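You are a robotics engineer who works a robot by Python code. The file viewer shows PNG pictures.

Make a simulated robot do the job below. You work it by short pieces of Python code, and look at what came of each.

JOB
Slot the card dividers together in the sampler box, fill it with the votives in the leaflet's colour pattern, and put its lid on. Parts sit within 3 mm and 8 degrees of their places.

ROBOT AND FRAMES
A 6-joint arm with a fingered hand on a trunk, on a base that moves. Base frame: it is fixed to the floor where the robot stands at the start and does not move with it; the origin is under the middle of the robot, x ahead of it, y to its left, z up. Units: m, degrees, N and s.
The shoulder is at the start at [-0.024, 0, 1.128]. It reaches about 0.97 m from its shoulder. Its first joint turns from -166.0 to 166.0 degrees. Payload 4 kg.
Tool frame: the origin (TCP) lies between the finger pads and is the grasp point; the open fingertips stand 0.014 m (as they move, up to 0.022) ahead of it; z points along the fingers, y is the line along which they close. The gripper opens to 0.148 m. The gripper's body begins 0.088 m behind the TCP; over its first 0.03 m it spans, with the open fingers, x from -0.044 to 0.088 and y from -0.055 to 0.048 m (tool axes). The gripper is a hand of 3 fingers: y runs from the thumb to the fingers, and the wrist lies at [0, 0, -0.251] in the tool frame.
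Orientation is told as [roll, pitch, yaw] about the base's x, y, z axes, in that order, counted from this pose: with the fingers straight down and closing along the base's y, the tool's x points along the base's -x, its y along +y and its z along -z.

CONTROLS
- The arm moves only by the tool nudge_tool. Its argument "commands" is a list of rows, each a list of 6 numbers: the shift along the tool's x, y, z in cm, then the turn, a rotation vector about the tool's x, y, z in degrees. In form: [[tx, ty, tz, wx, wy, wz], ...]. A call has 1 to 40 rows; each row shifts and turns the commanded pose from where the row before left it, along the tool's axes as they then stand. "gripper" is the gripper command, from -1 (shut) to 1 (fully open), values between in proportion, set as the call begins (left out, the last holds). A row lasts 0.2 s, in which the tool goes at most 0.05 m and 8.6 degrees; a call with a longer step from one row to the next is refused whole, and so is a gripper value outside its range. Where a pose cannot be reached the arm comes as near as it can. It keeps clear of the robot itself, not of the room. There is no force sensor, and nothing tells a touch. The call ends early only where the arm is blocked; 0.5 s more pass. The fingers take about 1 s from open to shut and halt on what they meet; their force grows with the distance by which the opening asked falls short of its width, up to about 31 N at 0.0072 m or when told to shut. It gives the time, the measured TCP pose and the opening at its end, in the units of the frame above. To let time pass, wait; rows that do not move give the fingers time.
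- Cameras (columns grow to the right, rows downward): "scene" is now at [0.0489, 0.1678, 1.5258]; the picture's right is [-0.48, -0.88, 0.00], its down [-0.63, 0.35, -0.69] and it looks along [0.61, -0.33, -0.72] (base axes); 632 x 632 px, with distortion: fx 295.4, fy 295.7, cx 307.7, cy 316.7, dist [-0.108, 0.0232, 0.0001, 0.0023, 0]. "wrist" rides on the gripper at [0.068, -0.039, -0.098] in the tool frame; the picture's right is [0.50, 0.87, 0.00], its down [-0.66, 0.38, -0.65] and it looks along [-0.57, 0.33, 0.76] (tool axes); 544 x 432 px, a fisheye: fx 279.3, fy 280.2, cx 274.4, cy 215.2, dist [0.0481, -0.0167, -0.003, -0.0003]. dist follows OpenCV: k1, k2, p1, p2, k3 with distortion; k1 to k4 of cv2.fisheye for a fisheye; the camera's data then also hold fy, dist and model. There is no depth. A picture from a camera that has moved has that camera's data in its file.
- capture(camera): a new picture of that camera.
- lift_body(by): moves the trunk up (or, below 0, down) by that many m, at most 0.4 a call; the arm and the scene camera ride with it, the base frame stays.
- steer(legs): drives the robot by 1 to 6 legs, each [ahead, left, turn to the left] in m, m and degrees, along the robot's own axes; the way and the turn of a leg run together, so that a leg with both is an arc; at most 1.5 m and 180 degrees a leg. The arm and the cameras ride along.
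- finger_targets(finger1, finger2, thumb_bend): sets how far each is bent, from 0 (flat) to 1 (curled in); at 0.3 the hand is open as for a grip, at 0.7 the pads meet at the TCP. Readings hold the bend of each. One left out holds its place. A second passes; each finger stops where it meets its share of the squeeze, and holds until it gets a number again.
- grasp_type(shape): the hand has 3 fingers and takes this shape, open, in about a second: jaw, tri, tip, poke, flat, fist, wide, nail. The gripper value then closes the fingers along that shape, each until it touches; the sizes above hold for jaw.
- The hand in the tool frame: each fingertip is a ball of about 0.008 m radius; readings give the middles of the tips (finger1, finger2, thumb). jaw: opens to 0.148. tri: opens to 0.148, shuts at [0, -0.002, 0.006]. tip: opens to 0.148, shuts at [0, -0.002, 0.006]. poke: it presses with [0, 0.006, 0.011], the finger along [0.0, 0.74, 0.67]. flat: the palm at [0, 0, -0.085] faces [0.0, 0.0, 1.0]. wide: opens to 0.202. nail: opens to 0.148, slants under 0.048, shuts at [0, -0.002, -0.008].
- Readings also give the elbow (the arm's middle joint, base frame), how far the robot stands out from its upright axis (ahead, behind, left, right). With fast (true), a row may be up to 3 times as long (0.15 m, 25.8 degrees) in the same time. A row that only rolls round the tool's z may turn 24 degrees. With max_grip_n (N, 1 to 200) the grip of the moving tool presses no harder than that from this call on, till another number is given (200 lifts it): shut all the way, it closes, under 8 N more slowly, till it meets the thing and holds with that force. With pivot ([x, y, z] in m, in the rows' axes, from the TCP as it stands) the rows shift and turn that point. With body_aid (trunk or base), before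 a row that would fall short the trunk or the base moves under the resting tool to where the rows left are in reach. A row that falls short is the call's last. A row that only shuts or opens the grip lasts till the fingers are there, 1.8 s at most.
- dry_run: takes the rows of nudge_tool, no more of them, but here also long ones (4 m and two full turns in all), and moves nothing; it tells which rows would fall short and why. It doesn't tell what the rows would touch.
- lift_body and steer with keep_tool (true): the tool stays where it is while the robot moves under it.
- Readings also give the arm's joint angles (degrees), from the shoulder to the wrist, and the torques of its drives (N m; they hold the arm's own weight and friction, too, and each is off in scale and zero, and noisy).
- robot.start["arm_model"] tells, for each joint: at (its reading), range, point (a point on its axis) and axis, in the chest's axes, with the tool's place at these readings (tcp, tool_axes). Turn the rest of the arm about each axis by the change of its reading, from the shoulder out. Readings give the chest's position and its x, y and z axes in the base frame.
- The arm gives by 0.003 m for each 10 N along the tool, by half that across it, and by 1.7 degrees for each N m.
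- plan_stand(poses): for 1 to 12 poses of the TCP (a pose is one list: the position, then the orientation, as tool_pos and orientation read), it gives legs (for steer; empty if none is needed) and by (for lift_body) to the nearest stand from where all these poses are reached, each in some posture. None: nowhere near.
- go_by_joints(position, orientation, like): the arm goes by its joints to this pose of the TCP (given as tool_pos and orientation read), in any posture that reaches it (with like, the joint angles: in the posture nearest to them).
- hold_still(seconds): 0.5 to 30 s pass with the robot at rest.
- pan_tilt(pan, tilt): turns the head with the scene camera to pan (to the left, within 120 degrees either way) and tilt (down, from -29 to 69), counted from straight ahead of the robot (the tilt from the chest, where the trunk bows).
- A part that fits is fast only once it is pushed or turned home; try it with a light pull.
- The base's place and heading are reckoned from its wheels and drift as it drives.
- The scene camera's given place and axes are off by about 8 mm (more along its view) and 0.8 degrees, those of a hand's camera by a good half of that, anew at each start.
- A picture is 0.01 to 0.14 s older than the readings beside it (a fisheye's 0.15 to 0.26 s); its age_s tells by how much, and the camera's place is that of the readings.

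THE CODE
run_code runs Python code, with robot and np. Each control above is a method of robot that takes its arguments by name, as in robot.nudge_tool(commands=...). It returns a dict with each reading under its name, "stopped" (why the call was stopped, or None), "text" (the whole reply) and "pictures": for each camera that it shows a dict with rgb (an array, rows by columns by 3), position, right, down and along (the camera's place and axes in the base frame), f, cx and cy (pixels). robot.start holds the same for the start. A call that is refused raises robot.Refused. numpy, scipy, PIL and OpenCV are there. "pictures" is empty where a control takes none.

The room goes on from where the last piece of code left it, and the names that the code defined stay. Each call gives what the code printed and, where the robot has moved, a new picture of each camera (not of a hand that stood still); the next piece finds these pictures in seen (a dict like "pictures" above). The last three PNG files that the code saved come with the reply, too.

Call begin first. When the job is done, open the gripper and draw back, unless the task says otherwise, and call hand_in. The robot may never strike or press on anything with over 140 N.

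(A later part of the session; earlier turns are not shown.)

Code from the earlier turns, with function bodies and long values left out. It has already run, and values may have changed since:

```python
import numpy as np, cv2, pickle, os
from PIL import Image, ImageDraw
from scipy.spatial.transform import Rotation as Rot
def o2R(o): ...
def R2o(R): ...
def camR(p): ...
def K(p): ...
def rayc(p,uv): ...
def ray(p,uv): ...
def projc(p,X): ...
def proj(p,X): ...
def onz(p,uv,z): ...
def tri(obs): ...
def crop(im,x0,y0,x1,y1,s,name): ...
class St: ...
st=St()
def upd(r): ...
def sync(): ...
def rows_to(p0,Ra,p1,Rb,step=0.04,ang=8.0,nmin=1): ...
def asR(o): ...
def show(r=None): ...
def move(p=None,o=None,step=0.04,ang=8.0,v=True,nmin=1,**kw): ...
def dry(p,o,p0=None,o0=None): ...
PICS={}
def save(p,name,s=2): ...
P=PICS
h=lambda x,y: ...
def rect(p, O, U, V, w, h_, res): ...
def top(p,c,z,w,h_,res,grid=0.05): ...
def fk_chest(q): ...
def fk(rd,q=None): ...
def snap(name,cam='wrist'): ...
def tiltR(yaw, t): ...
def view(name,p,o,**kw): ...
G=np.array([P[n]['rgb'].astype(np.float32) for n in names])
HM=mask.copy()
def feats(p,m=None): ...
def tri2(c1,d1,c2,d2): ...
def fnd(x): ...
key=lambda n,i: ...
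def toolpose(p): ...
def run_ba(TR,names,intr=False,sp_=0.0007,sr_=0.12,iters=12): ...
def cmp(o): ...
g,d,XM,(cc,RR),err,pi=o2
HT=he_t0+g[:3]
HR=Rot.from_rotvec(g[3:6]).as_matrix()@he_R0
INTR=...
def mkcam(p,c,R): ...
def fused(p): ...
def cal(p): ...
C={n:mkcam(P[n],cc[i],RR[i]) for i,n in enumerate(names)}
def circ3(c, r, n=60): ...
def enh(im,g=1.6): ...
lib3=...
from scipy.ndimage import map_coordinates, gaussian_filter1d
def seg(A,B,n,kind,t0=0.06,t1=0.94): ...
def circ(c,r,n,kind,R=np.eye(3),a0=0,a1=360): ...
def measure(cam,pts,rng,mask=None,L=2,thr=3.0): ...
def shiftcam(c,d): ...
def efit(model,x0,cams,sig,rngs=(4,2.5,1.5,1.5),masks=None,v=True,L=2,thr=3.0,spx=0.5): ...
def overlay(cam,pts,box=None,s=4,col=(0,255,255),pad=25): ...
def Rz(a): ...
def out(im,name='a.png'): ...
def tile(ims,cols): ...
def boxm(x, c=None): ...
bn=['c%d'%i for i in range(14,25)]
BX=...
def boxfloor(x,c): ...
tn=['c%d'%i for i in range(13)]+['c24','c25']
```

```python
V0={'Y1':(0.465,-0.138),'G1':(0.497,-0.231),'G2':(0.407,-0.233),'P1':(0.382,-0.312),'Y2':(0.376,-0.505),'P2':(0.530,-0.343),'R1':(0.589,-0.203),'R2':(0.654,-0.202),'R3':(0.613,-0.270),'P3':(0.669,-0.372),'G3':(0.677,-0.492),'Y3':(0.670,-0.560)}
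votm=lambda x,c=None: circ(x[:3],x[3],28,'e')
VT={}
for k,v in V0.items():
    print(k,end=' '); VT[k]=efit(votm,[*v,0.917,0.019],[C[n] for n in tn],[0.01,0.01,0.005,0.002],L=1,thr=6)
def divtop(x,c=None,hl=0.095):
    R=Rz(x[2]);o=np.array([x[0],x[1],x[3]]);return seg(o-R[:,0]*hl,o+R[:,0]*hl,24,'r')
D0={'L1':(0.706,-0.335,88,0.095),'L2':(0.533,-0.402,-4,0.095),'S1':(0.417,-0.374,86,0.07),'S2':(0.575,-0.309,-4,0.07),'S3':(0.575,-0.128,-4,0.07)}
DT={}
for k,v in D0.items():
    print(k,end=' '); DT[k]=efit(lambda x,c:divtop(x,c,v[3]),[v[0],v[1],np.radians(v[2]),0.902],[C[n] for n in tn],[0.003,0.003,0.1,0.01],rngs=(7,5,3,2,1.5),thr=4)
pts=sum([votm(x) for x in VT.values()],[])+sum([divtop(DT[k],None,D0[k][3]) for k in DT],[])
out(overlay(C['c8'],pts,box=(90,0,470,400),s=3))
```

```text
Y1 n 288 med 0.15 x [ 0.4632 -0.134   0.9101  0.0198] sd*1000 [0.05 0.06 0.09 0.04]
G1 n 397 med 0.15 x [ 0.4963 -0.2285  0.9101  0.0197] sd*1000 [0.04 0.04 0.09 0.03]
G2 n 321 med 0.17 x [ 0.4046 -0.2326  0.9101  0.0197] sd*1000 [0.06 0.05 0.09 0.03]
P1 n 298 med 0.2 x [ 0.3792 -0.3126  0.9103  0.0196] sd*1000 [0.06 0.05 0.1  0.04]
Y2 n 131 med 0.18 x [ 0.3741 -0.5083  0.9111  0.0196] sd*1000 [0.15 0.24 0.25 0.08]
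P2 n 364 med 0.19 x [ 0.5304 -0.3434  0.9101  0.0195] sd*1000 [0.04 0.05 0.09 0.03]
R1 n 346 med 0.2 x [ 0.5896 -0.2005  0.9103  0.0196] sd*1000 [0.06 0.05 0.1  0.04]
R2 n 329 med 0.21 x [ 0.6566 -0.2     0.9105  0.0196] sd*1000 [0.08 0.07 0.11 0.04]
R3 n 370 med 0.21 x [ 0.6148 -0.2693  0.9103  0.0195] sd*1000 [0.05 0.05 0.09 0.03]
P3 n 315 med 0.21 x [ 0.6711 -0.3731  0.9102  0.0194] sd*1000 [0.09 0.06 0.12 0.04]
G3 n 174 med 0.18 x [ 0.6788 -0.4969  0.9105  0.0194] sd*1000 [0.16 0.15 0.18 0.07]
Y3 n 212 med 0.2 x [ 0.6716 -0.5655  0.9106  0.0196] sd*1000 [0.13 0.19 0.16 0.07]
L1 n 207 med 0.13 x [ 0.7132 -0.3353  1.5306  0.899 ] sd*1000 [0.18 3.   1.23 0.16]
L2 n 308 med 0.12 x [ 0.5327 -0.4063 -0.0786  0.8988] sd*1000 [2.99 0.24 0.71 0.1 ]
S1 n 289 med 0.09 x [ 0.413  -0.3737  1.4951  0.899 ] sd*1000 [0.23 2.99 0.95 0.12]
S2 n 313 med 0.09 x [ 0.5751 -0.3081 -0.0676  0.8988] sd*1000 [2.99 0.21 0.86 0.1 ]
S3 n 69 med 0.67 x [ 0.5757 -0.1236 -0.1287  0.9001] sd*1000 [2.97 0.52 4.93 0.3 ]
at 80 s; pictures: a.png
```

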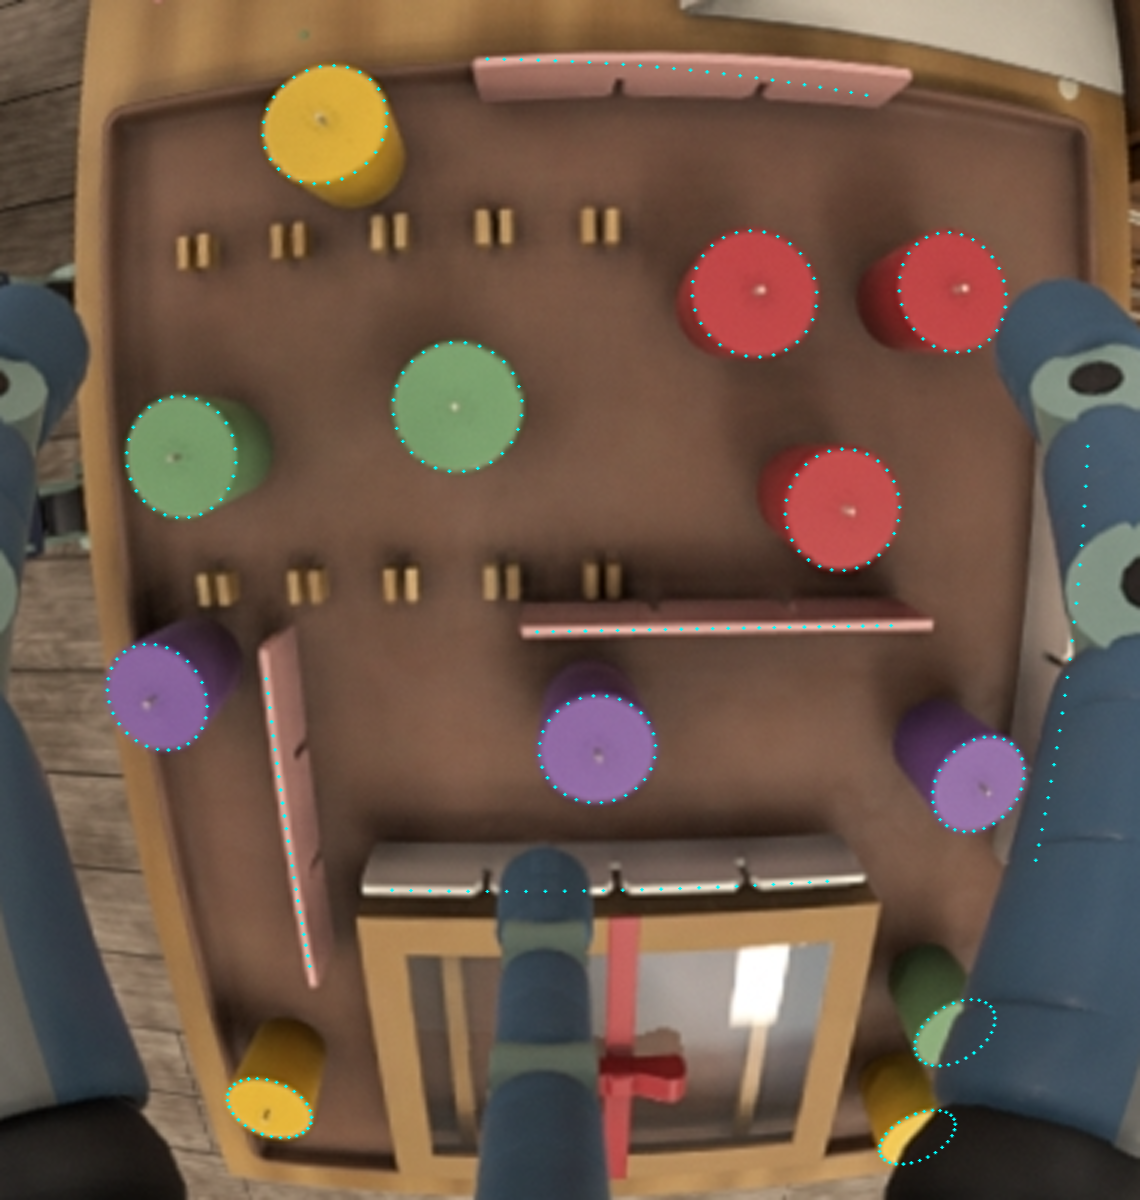

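```python
k='S3';DT[k]=efit(lambda x,c:divtop(x,c,0.06),[0.578,-0.1205,np.radians(-3),0.899],[C[n] for n in ['c8','c24','c25','c4','c5','c12','c13','c3']],[0.003,0.003,0.1,0.0005],rngs=(6,4,3,2,1.5),thr=2)
def side(cam,x,w=0.22,h_=0.06,res=0.0002,zc=0.885,off=0):
    R=Rz(x[2]); o=np.array([x[0],x[1],zc]); sgn=np.sign((cam['position']-o)@R[:,1])
    im=rect(cam,o+R[:,1]*sgn*off,R[:,0],[0,0,-1],w,h_,res).copy(); ny,nx=im.shape[:2]
    for a in np.arange(-0.1,0.101,0.01):
        u=int(round(nx/2+a/res)); cv2.line(im,(u,0),(u,14 if abs(round(a*100))%5==0 else 6),(0,255,255),1)
    for z in np.arange(0.85,0.96,0.01):
        v=int(round(ny/2-(z-zc)/res)); cv2.line(im,(0,v),(10,v),(0,255,255),1); cv2.putText(im,'%.2f'%z,(12,v+4),0,0.4,(0,255,255),1)
    return im
out(np.vstack([side(C['c7'],DT['L2'],off=0.0015),side(C['c0'],DT['L1'],off=0.0015),side(C['c10'],DT['S1'],off=0.0015),side(C['c2'],DT['S3'],off=0.0015)]))
out(np.hstack([top(C['c3'],(0.53,-0.49),0.91,0.22,0.28,0.0004,0.025),top(C['c8'],(0.53,-0.49),0.91,0.22,0.28,0.0004,0.025)]),'b.png')
```

```text
n 133 med 0.13 x [ 0.5781 -0.1189 -0.0413  0.8992] sd*1000 [3.   0.13 1.61 0.12]
at 80 s; pictures: a.png, b.png
```

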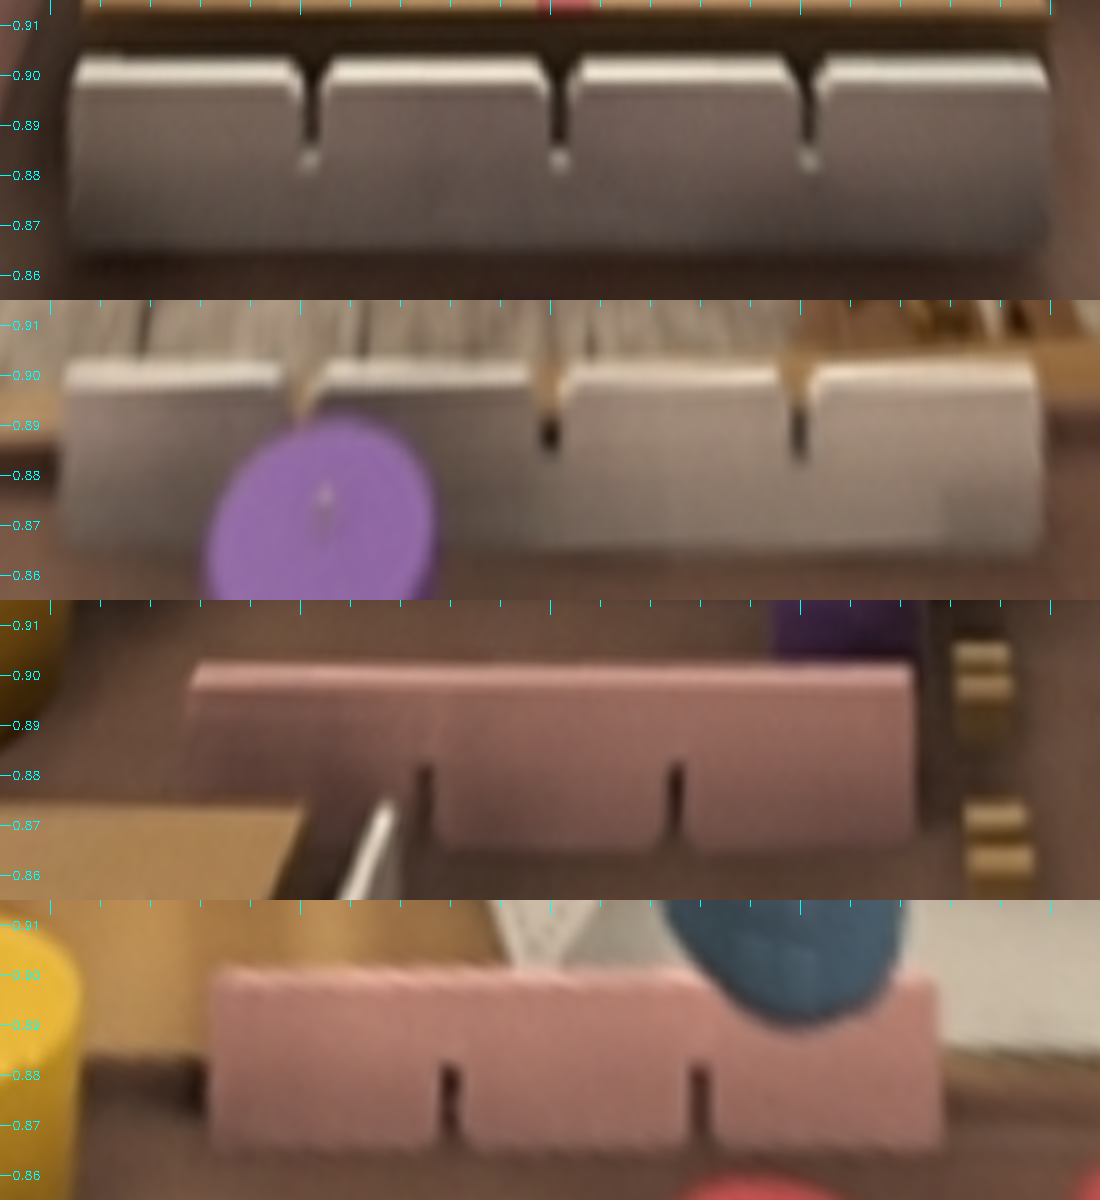

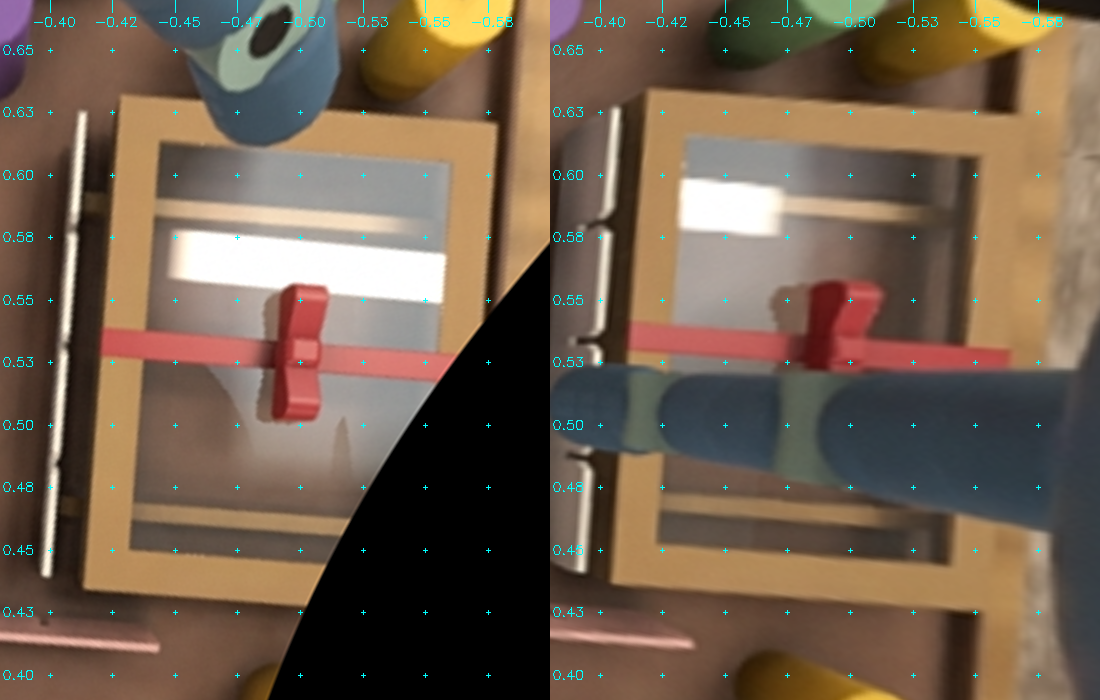

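```python
def rectm(x,kind='e',n=16,ins=0):
    R=Rz(x[2]);o=np.array([x[0],x[1],x[3]]);a,b=x[4]-ins,x[5]-ins
    K_=[o+R@np.array(v) for v in([a,b,0],[-a,b,0],[-a,-b,0],[a,-b,0])]
    return sum([seg(K_[i],K_[(i+1)%4],n,kind) for i in range(4)],[])
h4=lambda n,u,v,x0:(0.53+(350-v)*0.0004,-0.49-(u-x0-275)*0.0004,0.91)
def retri(a,b):
    return tri([(C[n],proj(C[n],X)[0]) for n,X in (a,b)])
print(retri(('c3',h4('c3',121,95,0)),('c8',h4('c8',648,89,550))))
print(retri(('c3',h4('c3',83,587,0)),('c8',h4('c8',612,582,550))))
print(retri(('c3',h4('c3',327,290,0)),('c8',h4('c8',882,284,550))))
ln=['c0','c1','c3','c4','c6','c7','c8','c9','c10','c11','hi1']
LID=efit(lambda x,c:rectm(x),[0.527,-0.502,np.radians(-4.5),0.90,0.105,0.08],[C[n] for n in ln],[0.01,0.01,0.1,0.01,0.01,0.01],rngs=(6,4,3,2,1.5),thr=8)
out(overlay(C['c7'],rectm(LID),s=5,pad=15))
out(overlay(C['c10'],rectm(LID),s=3.5,pad=15),'b.png')
```

```text
(array([ 0.6414, -0.4312,  0.8935]), [0.1, 0.1])
(array([ 0.4322, -0.4148,  0.8951]), [0.0, 0.0])
(array([ 0.555 , -0.5106,  0.9113]), [1.4, 1.0])
n 478 med 0.13 x [ 0.5304 -0.503  -0.0746  0.894   0.1055  0.0807] sd*1000 [0.05 0.1  0.68 0.11 0.06 0.07]
at 80 s; pictures: a.png, b.png
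```

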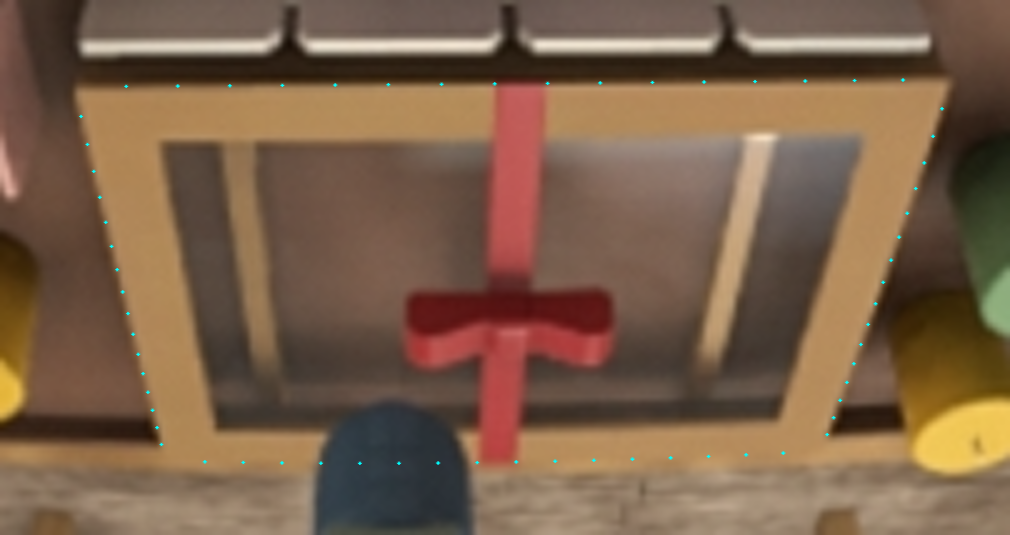

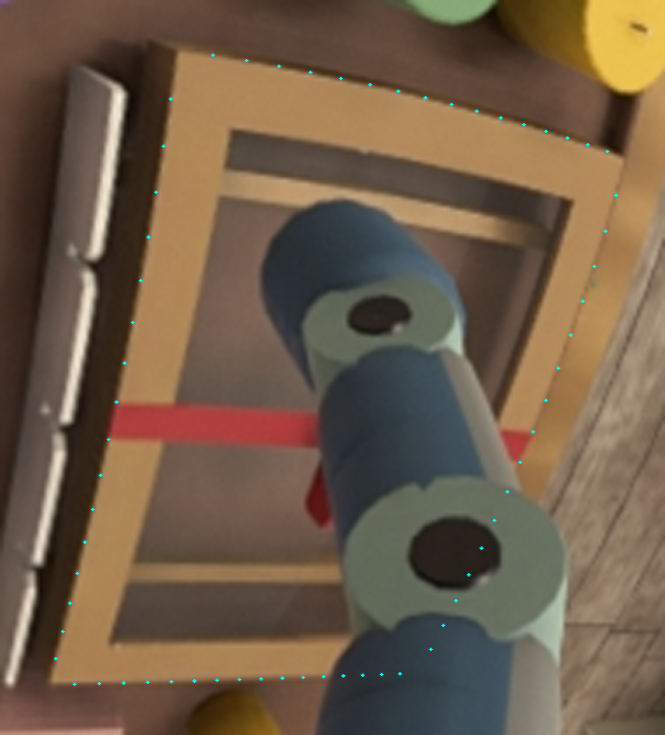

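```python
move([0.45,-0.02,1.08],[0,0,-35])
def toolcam(p):
    q=dict(p);q.update(INTR);q['position']=HT.copy();q['right'],q['down'],q['along']=HR.T;return q
def grip(gv,**kw):
    r=upd(robot.nudge_tool(commands=[[0]*6],gripper=float(gv),**kw)); return r
ims=[]
for gv in (0.3,-0.2,-0.47,-0.75,-0.87,-1):
    grip(gv); robot.hold_still(seconds=0.5); p=snap('g%.2f'%gv); print(gv,st.w,st.r['bend'],st.r['fingertips'])
    im=rect(toolcam(p),[0.008,-0.045,-0.035],[0,1,0],[0,0,1],0.11,0.13,0.0003).copy()
    ny,nx=im.shape[:2]
    for y in np.arange(-0.09,0.011,0.01):
        for z in np.arange(-0.09,0.031,0.01): cv2.drawMarker(im,(int(round(nx/2+(y+0.045)/0.0003)),int(round(ny/2+(z+0.035)/0.0003))),(255,0,0) if abs(y)<1e-4 or abs(z)<1e-4 else (0,255,255),0,4,1)
    ims.append(im)
out(tile(ims,3))
```

```text
t 81.0 p [ 0.4502 -0.0196  1.0797] o [-0.2, -0.1, -34.9] w 0.1479 err mm [ 0.2  0.4 -0.3] deg [-0.22  0.03  0.1 ] q [-20.5, 15.2, 0.0, 109.2, -2.0, 52.2, -33.5]
0.3 0.0962 [0.44, 0.44, 0.44] [[0.0477, 0.0284, 0.006], [-0.0479, 0.0285, 0.0058], [0.0003, -0.0561, 0.006]]
-0.2 0.0566 [0.55, 0.55, 0.54] [[0.0308, 0.0179, 0.006], [-0.0312, 0.0174, 0.0047], [0.0003, -0.0367, 0.0062]]
-0.47 0.0394 [0.6, 0.6, 0.59] [[0.0232, 0.0131, 0.0063], [-0.0225, 0.0136, 0.0055], [-0.0001, -0.0272, 0.0055]]
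-0.75 0.0193 [0.66, 0.65, 0.65] [[0.014, 0.0082, 0.0047], [-0.0149, 0.0093, 0.0061], [-0.0002, -0.0174, 0.0061]]
-0.87 0.0093 [0.7, 0.7, 0.67] [[0.0082, 0.0043, 0.004], [-0.0078, 0.0045, 0.0043], [0.0007, -0.0102, 0.0052]]
-1 0.0 [0.71, 0.71, 0.7] [[0.0051, 0.003, 0.0054], [-0.0053, 0.0025, 0.0052], [0.0003, -0.0058, 0.0048]]
at 92 s; pictures: scene, wrist, a.png
```

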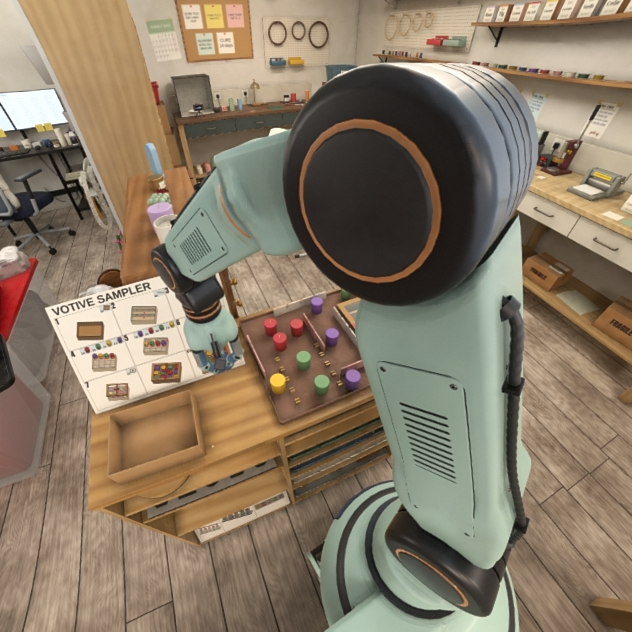

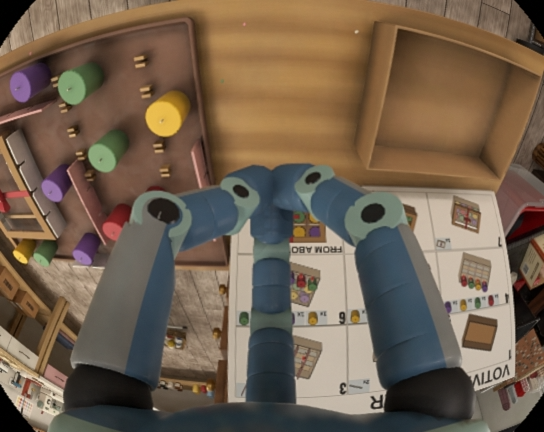

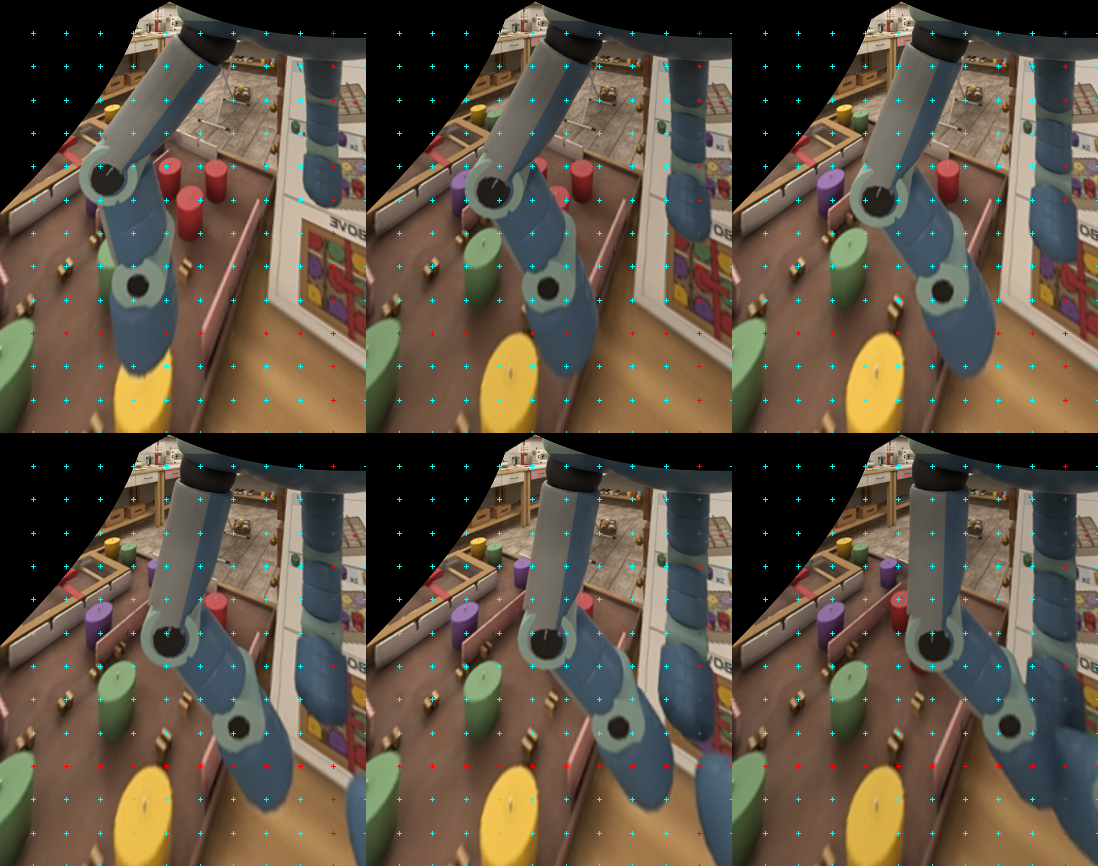

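```python
grip(1)
def view(name,p,o,**kw):
    move(p,o,v=False,**kw); robot.hold_still(seconds=0.5); s=snap(name); C[name]=cal(s)
    c=C[name]
    print(name,'TP',c['TP'],'err',np.round((c['TP']-st.cp)*1000,1),np.round(np.degrees(Rot.from_matrix(c['TR']@st.cR.T).as_rotvec()),2),'w',st.w,'q',st.r['joint angles'])
    return c
move([0.48,-0.30,1.05],[0,0,-80])
view('d0',[0.53,-0.47,0.97],[0,0,-124])
view('d1',[0.52,-0.503,0.97],[0,0,-34])
xb=np.array([LID[0],LID[1],LID[2]])
out(np.vstack([side(C['d0'],xb,0.11,0.04,0.0001,0.905,0.008),top(C['d1'],LID[:2],0.911,0.11,0.08,0.0001,0.01)]))
```

```text
t 95.3 p [ 0.4817 -0.2988  1.049 ] o [0.0, -0.2, -79.9] w 0.148 err mm [ 1.7  1.2 -1. ] deg [-0.2  -0.03  0.1 ] q [15.7, 20.4, 0.0, 106.6, 1.2, 49.3, -26.6]
d0 TP [ 0.5305 -0.4691  0.9683] err [ 0.5  0.9 -1.7] [ 0.12 -0.13 -0.06] w 0.148 q [30.6, 42.1, 0.0, 83.3, 2.7, 51.3, 1.8]
d1 TP [ 0.5205 -0.5026  0.9695] err [ 0.5  0.4 -0.5] [-0.16  0.15  0.37] w 0.148 q [33.8, 43.4, 0.0, 80.7, 2.4, 52.7, -91.6]
at 101 s; pictures: scene, wrist, a.png
```

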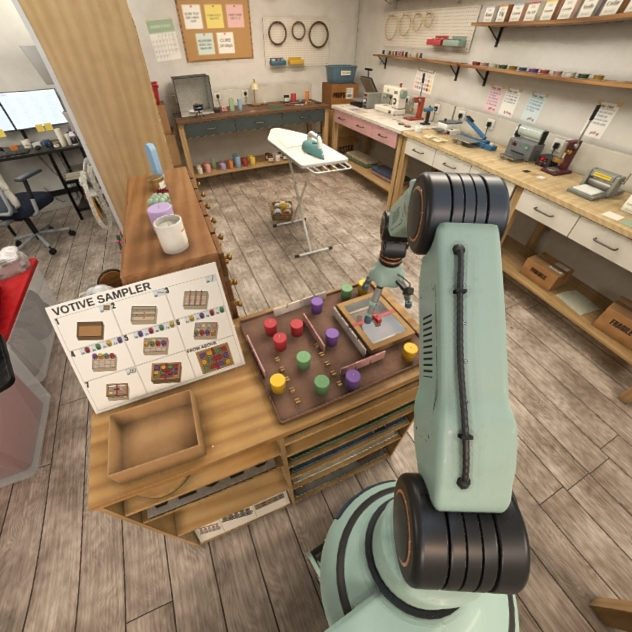

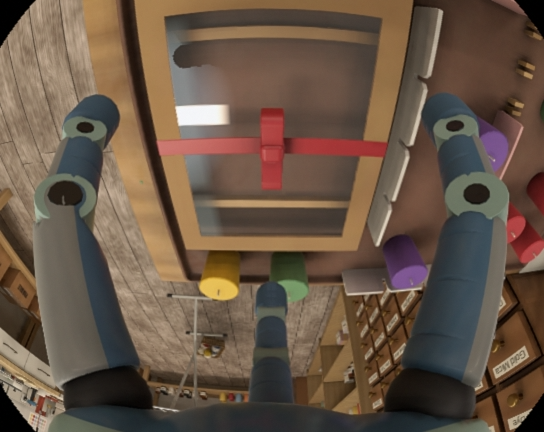

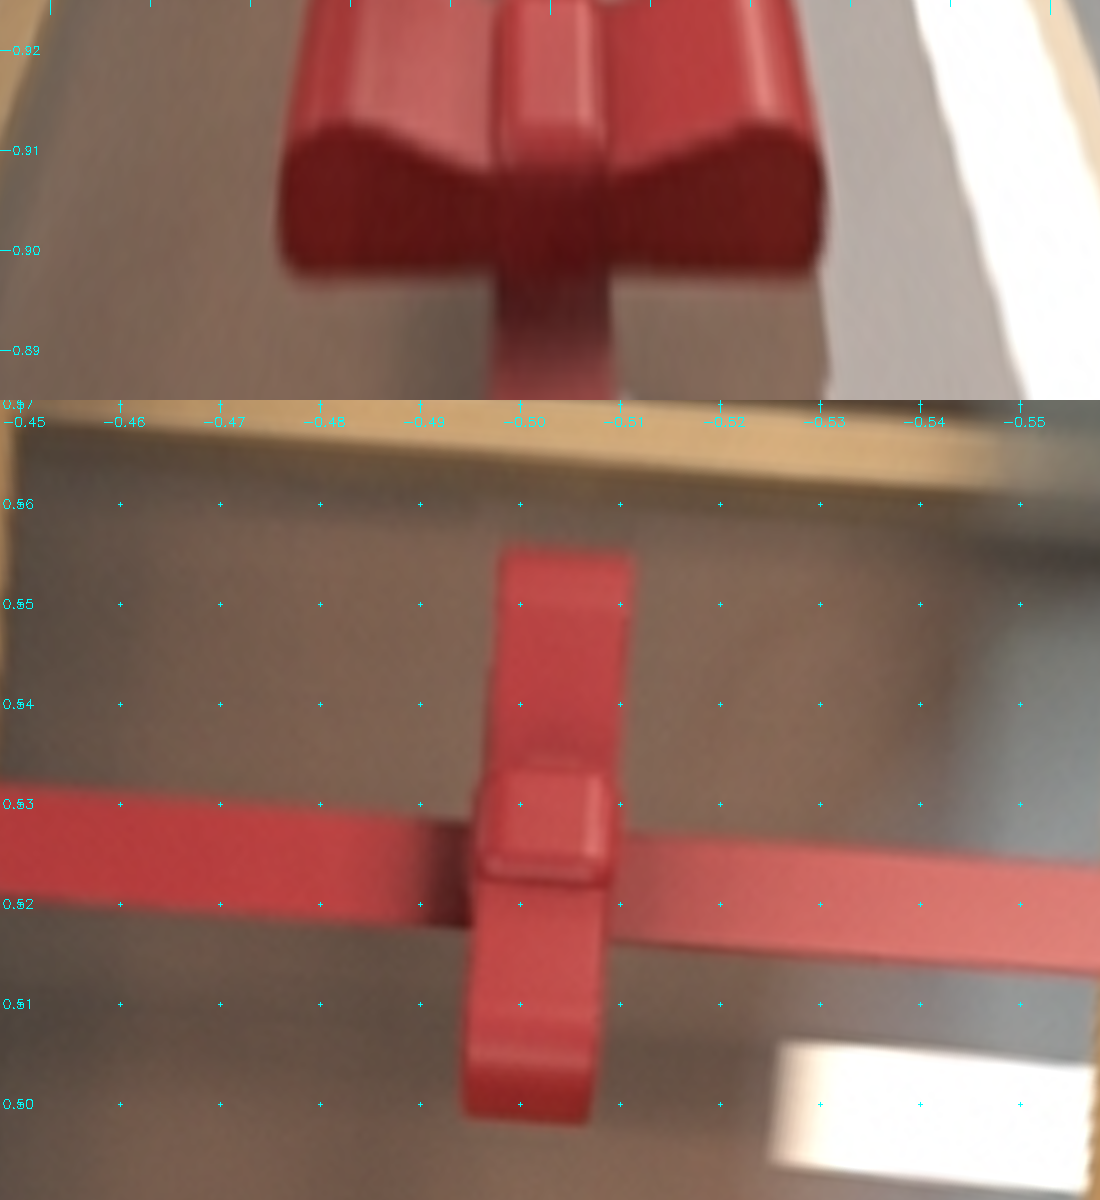

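```python
zs=[X for X in XM if 0.36<X[0]<0.57 and -0.09<X[1]<0.075 and 0.84<X[2]<0.87]; print(np.array(zs).round(4))
im=top(C['c24'],(0.47,-0.01),0.859,0.32,0.32,0.0004,0.025).copy()
def w2t(X,c,res,shape): return (int(round(shape[1]/2-(X[1]-c[1])/res)),int(round(shape[0]/2-(X[0]-c[0])/res)))
PARK=np.array([0.466,-0.011,np.radians(-5.4),0.859,LID[4],LID[5]])
for p in rectm(PARK): cv2.circle(im,w2t(p[0],(0.47,-0.01),0.0004,im.shape),2,(255,0,0),-1)
out(im)
print(tri([(C['c24'],proj(C['c24'],[0.3952,0.0724,0.8578])[0]),(C['c20'],proj(C['c20'],[0.3952,0.0724,0.8578])[0])]))
```

```text
[[0.3995 0.0733 0.8601]]
(array([0.3952, 0.0724, 0.8578]), [0.0, 0.0])
at 101 s; pictures: a.png
```

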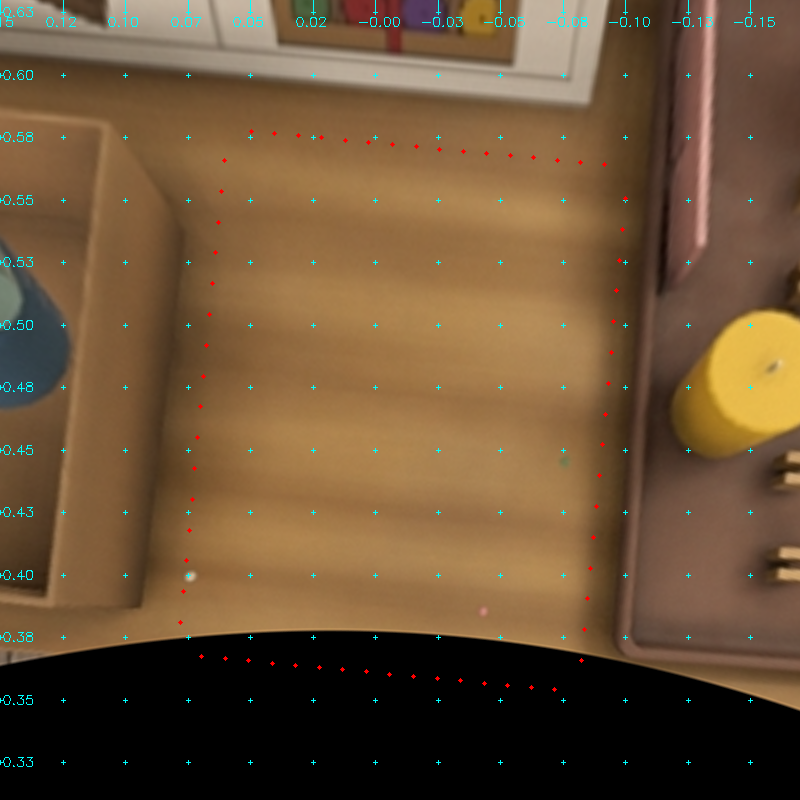

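```python
Rl=Rz(LID[2]); c_=np.array([LID[0],LID[1],0])
wl=c_+Rl[:,1]*LID[5]; wn=c_-Rl[:,0]*LID[4]
C['t0']=cal(P['t0']) if 'cp' in P['t0'] else cal(dict(P['t0']))
ims=[side(C['c10'],[wl[0],wl[1],LID[2]],0.24,0.05,0.00022,0.88),side(C['t0'],[wn[0],wn[1],LID[2]+np.pi/2],0.24,0.05,0.00022,0.88)]
def vside(cam,v):
    dd=cam['position'][:2]-v[:2]; a=np.arctan2(dd[1],dd[0])+np.pi/2
    return side(cam,[v[0],v[1],a],0.08,0.09,0.00022,0.885)
ims.append(np.hstack([vside(C['c2'],VT['R1']),vside(C['c0'],VT['P3']),vside(C['c10'],VT['G2'])]))
W=min(i.shape[1] for i in ims); out(np.vstack([i[:,:W] for i in ims]))
def gval(w): return float(np.clip(w/0.074-1,-1,1))
def look(name=None):
    name=name or 'v%d'%len(PICS); s=snap(name); C[name]=cal(s); st.c=C[name]; return st.c
def perr(c,p,R): return np.array(p)-c['TP'],Rot.from_matrix(R@c['TR'].T).as_rotvec()
def goto(p,o,tol=0.0007,atol=0.3,n=2,step=0.04,v=True,**kw):
    # move, then trim by the measured pose
    p=np.array(p,float);R=asR(o)
    move(p+np.array([0,0,0.001]),R,step=step,v=False,**kw)
    for i in range(n+1):
        robot.hold_still(seconds=0.5); c=look(); e,w=perr(c,p,R)
        if v: print(' goto err mm',(e*1000).round(1),'deg',np.degrees(w).round(2))
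        if i==n or (np.abs(e).max()<tol and np.degrees(np.abs(w).max())<atol): break
        move(st.cp+0.8*e,Rot.from_rotvec(0.8*w).as_matrix()@st.cR,v=False)
    return c
yawL=np.degrees(LID[2]); RL=o2R([0,0,yawL]); GL=np.array([LID[0],LID[1],0.909])+0.005*RL[:,1]
grip(gval(0.045))
c=goto(GL+[0,0,0.025],RL)
print(st.w,st.r['fingertips'])
```

```text
goto err mm [-0.7 -0.4 -1.3] deg [ 0.05 -0.27  0.  ]
 goto err mm [ 0.7 -0.4  0.1] deg [0.32 0.19 0.09]
 goto err mm [-0.4 -0.1 -0.1] deg [-0.34  0.05 -0.46]
0.0438 [[0.0259, 0.0147, 0.0063], [-0.0261, 0.015, 0.0066], [-0.0001, -0.0301, 0.0057]]
at 107 s; pictures: scene, wrist, a.png
```

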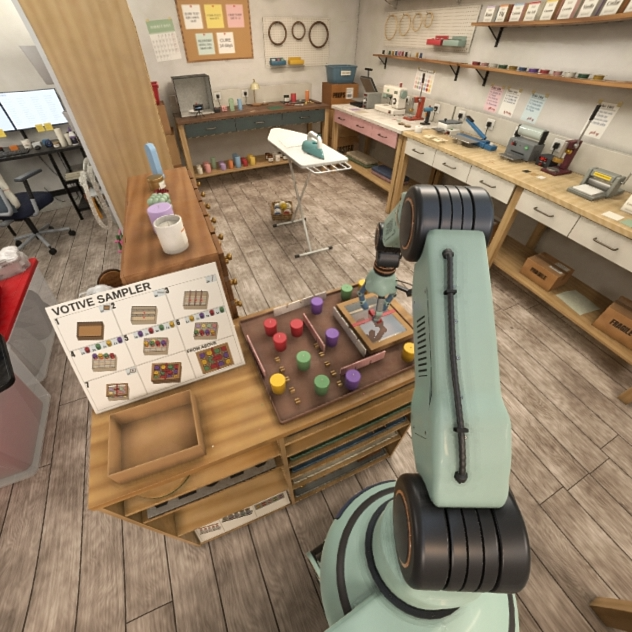

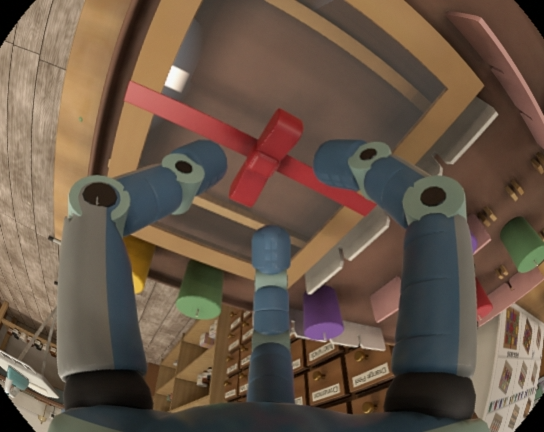

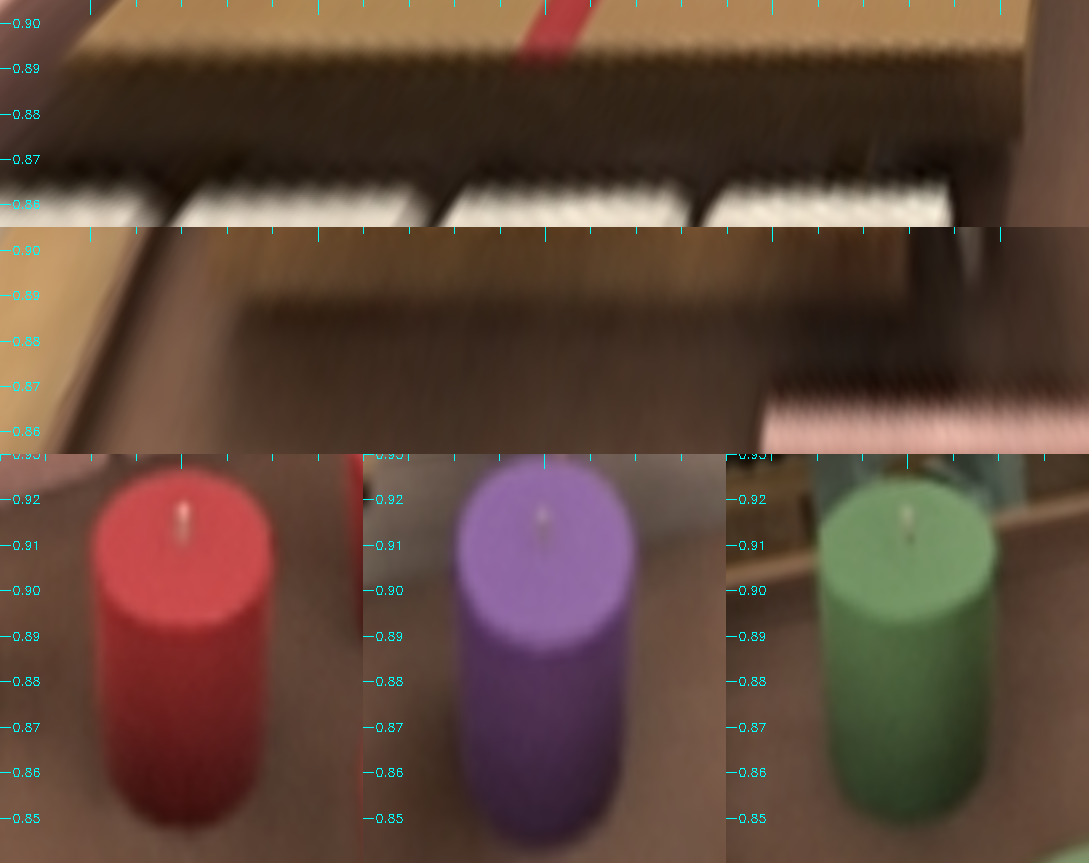

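```python
_rt=[0.0058,0.0102,0.0174,0.0272,0.0367,0.056,0.082]
_dj=[[0.0165,-0.012],[0.024,-0.012],[0.0285,-0.012],[0.037,-0.0125],[0.045,-0.0135],[0.059,-0.014],[0.081,-0.015]]
_mj=[[0.04,-0.0365],[0.046,-0.037],[0.049,-0.038],[0.056,-0.040],[0.0615,-0.043],[0.068,-0.046],[0.075,-0.05]]
def fingerpts(tips,n=6):
    S=[]
    for t in np.array(tips):
        rho=np.hypot(t[0],t[1]);u=np.array([t[0],t[1],0])/rho;ez=np.array([0,0,1.])
        f=lambda T:u*np.interp(rho,_rt,np.array(T)[:,0])+ez*np.interp(rho,_rt,np.array(T)[:,1])
        ch=[t,f(_dj),f(_mj),u*0.037-ez*0.088];rr=[0.008,0.0095,0.0095,0.010]
        for i in range(3):
            for s in np.linspace(0,1,n+1): S.append(np.r_[ch[i]+(ch[i+1]-ch[i])*s,rr[i]+(rr[i+1]-rr[i])*s])
    return np.array(S)
def tipsfor(w):
    rho=w/2+0.008; return [[rho*0.866,rho*0.5,0.0058],[-rho*0.866,rho*0.5,0.0058],[0,-rho,0.0058]]
BASEM=np.full((432,544),255,np.uint8);BASEM[398:]=0;BASEM[G.mean((0,3))<8]=0;BASEM=cv2.erode(BASEM,np.ones((7,7),np.uint8))
def handmask(p,grow=0.003):
    m=BASEM.copy()
    for s in fingerpts(p['rd']['fingertips']):
        cv2.fillConvexPoly(m,projc(INTR,circ3((s[:3]-HT)@HR,s[3]+grow,20)).round().astype(np.int32),0)
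    return m
def look(name=None):
    name=name or 'v%d'%len(PICS); s=snap(name); C[name]=cal(s); C[name]['mask']=handmask(s); C[name]['name']=name; st.c=C[name]; return st.c
c=look()
x=efit(lambda x,c:rectm(x,n=24),LID,[c],[0.003,0.003,0.02,0.002,1e-5,1e-5],thr=8); print((x-LID)*1000)
im=overlay(c,rectm(x,n=24),box=(0,0,544,432),s=2); mm=cv2.resize(c['mask'],None,fx=2,fy=2); im[mm==0]=im[mm==0]//2+60; out(im)
move(st.cp+[0,0,-0.025],None,step=0.0125); robot.hold_still(seconds=0.5); c=look(); print(perr(c,GL,RL))
x=efit(lambda x,c:rectm(x,n=24),LID,[c],[0.003,0.003,0.02,0.002,1e-5,1e-5],thr=8); print((x-LID)*1000)
```

```text
n 53 med 0.23 x [ 0.5306 -0.5025 -0.0729  0.8942  0.1055  0.0807] sd*1000 [0.1  0.08 1.48 0.1  0.01 0.01]
[ 0.2032  0.5694  1.7121  0.2461  0.0016 -0.0021]
t 107.8 p [ 0.5312 -0.4993  0.9104] o [0.3, -0.1, -3.9] w 0.0438 err mm [ 0.4 -0.6  1.4] deg [-0.01 -0.06  0.3 ] q [32.9, 49.9, 0.0, 79.1, 3.2, 48.0, -121.2]
(array([-0.0006,  0.0008, -0.0009]), array([-0.005 ,  0.0013, -0.0069]))
n 50 med 0.24 x [ 0.5307 -0.502  -0.074   0.894   0.1055  0.0807] sd*1000 [0.1  0.08 1.5  0.08 0.01 0.01]
[ 0.2757  1.0277  0.6545  0.0039  0.0015 -0.002 ]
at 108 s; pictures: scene, wrist, a.png
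```

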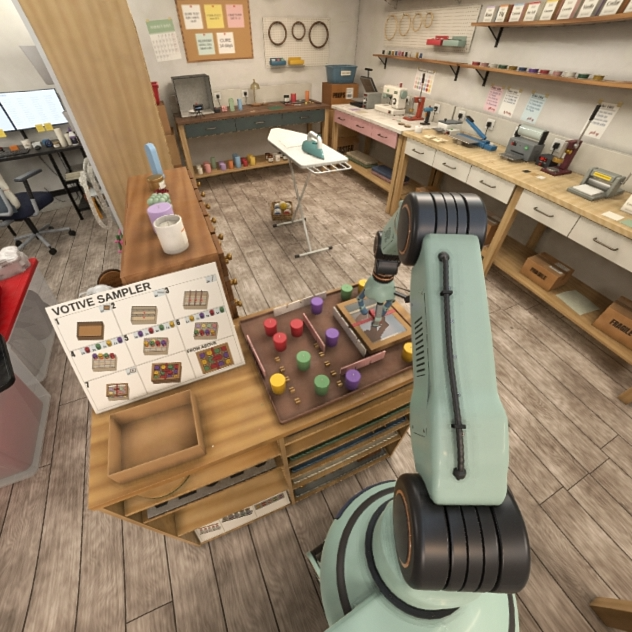

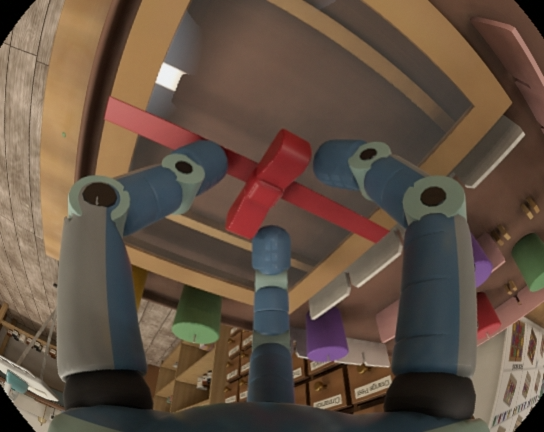

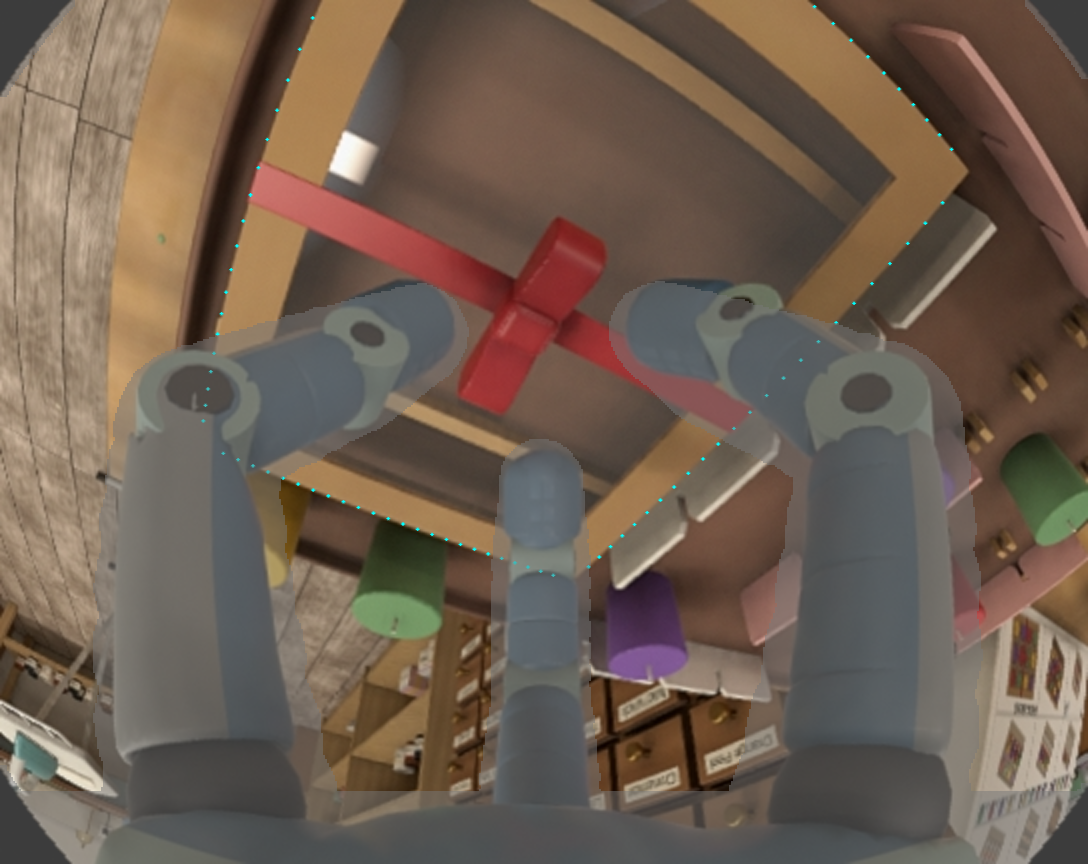

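```python
move(st.cp+[-0.0003,0.0015,-0.0008],None)
r=grip(-1,max_grip_n=12); robot.hold_still(seconds=0.5); c=look(); print(st.w,st.r['fingertips'],st.r['bend'],perr(c,GL,RL))
def lid6(x,c=None,n=24):
    R=Rot.from_rotvec([x[3],x[4],0]).as_matrix()@Rz(x[5]);o=x[:3];a,b=LID[4],LID[5]
    K_=[o+R@np.array(v) for v in([a,b,0],[-a,b,0],[-a,-b,0],[a,-b,0])]
    return sum([seg(K_[i],K_[(i+1)%4],n,'e') for i in range(4)],[])
L6=np.array([LID[0],LID[1],LID[3],0,0,LID[2]])
x=efit(lid6,L6,[c],[0.003]*3+[0.05]*3,thr=8); print((x-L6)[:3]*1000,np.degrees(x-L6)[3:])
```

```text
t 109.0 p [ 0.5313 -0.4978  0.9103] o [0.2, -0.1, -3.9] w 0.0461 err mm [ 0.8 -0.6  2.1] deg [-0.11 -0.06  0.3 ] q [32.8, 49.7, 0.0, 79.4, 3.0, 47.7, -121.0]
0.0317 [[0.0195, 0.0125, 0.0059], [-0.0205, 0.0118, 0.0062], [0.0005, -0.0239, 0.0062]] [0.62, 0.61, 0.61] (array([-0.0004,  0.0007, -0.0022]), array([-0.0003,  0.0021, -0.0069]))
n 49 med 0.15 x [ 0.5305 -0.5021  0.8949 -0.0039 -0.0032 -0.0764] sd*1000 [0.17 0.25 0.15 4.76 2.06 1.99]
[0.0405 0.8931 0.9461] [-0.2245 -0.1815 -0.1032]
at 110 s; pictures: scene, wrist
```

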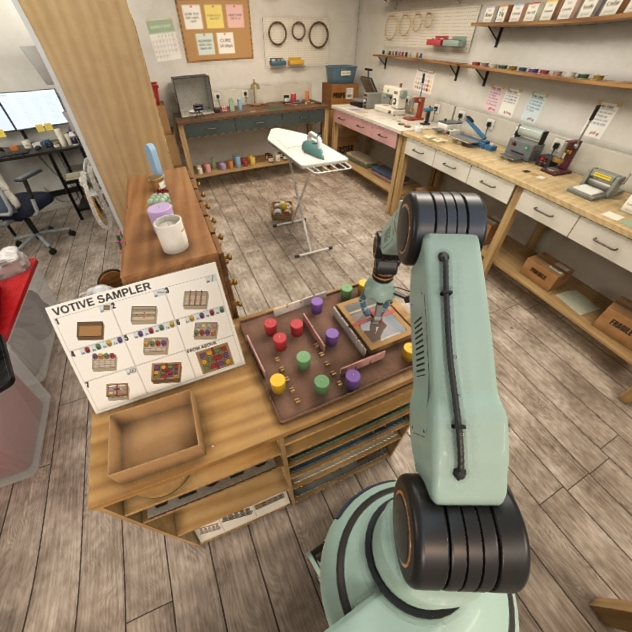

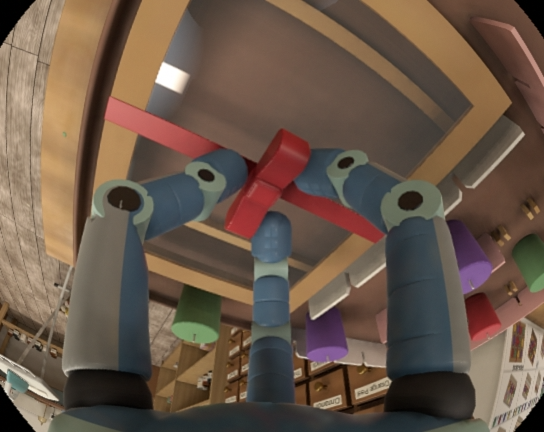

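```python
for n in list(P)[-7:]: print(n,P[n]['tp'],P[n]['cp'],P[n]['rd']['joint torques'],P[n]['rd']['gripper_width'])
upd(robot.hold_still(seconds=1.0)); print(st.w,st.r['fingertips'])
c=look(); crop(c['rgb'],170,110,380,290,5,'a.png')
```

```text
d1 [ 0.5201 -0.5019  0.9687] [ 0.52  -0.503  0.97 ] [1.05, -23.56, -0.15, -5.26, 0.06, 0.17, -0.1] 0.148
v46 [ 0.5314 -0.4983  0.935 ] [ 0.5308 -0.498   0.935 ] [0.35, -24.95, -0.25, -4.9, -0.08, -0.01, -0.1] 0.0438
v47 [ 0.5296 -0.4979  0.933 ] [ 0.5302 -0.4983  0.934 ] [1.78, -24.77, 0.19, -4.66, -0.01, 0.0, -0.14] 0.0438
v48 [ 0.5304 -0.4983  0.934 ] [ 0.5308 -0.4987  0.934 ] [0.91, -24.12, -0.07, -5.36, 0.04, 0.16, -0.12] 0.0438
v49 [ 0.5304 -0.4983  0.934 ] [ 0.5308 -0.4987  0.934 ] [0.91, -24.12, -0.07, -5.36, 0.04, 0.16, -0.12] 0.0438
v50 [ 0.5312 -0.4993  0.9104] [ 0.5308 -0.4987  0.909 ] [0.52, -23.24, 0.01, -3.82, 0.0, 0.03, -0.11] 0.0438
v51 [ 0.5312 -0.4983  0.9106] [ 0.5305 -0.4972  0.9082] [-1.28, -21.78, -0.18, -2.84, 0.42, 0.46, -0.05] 0.0317
0.0175 [[0.0082, 0.0071, 0.0074], [-0.0171, 0.0091, 0.0066], [0.0006, -0.0214, 0.0072]]
at 111 s; pictures: scene, wrist, a.png
```

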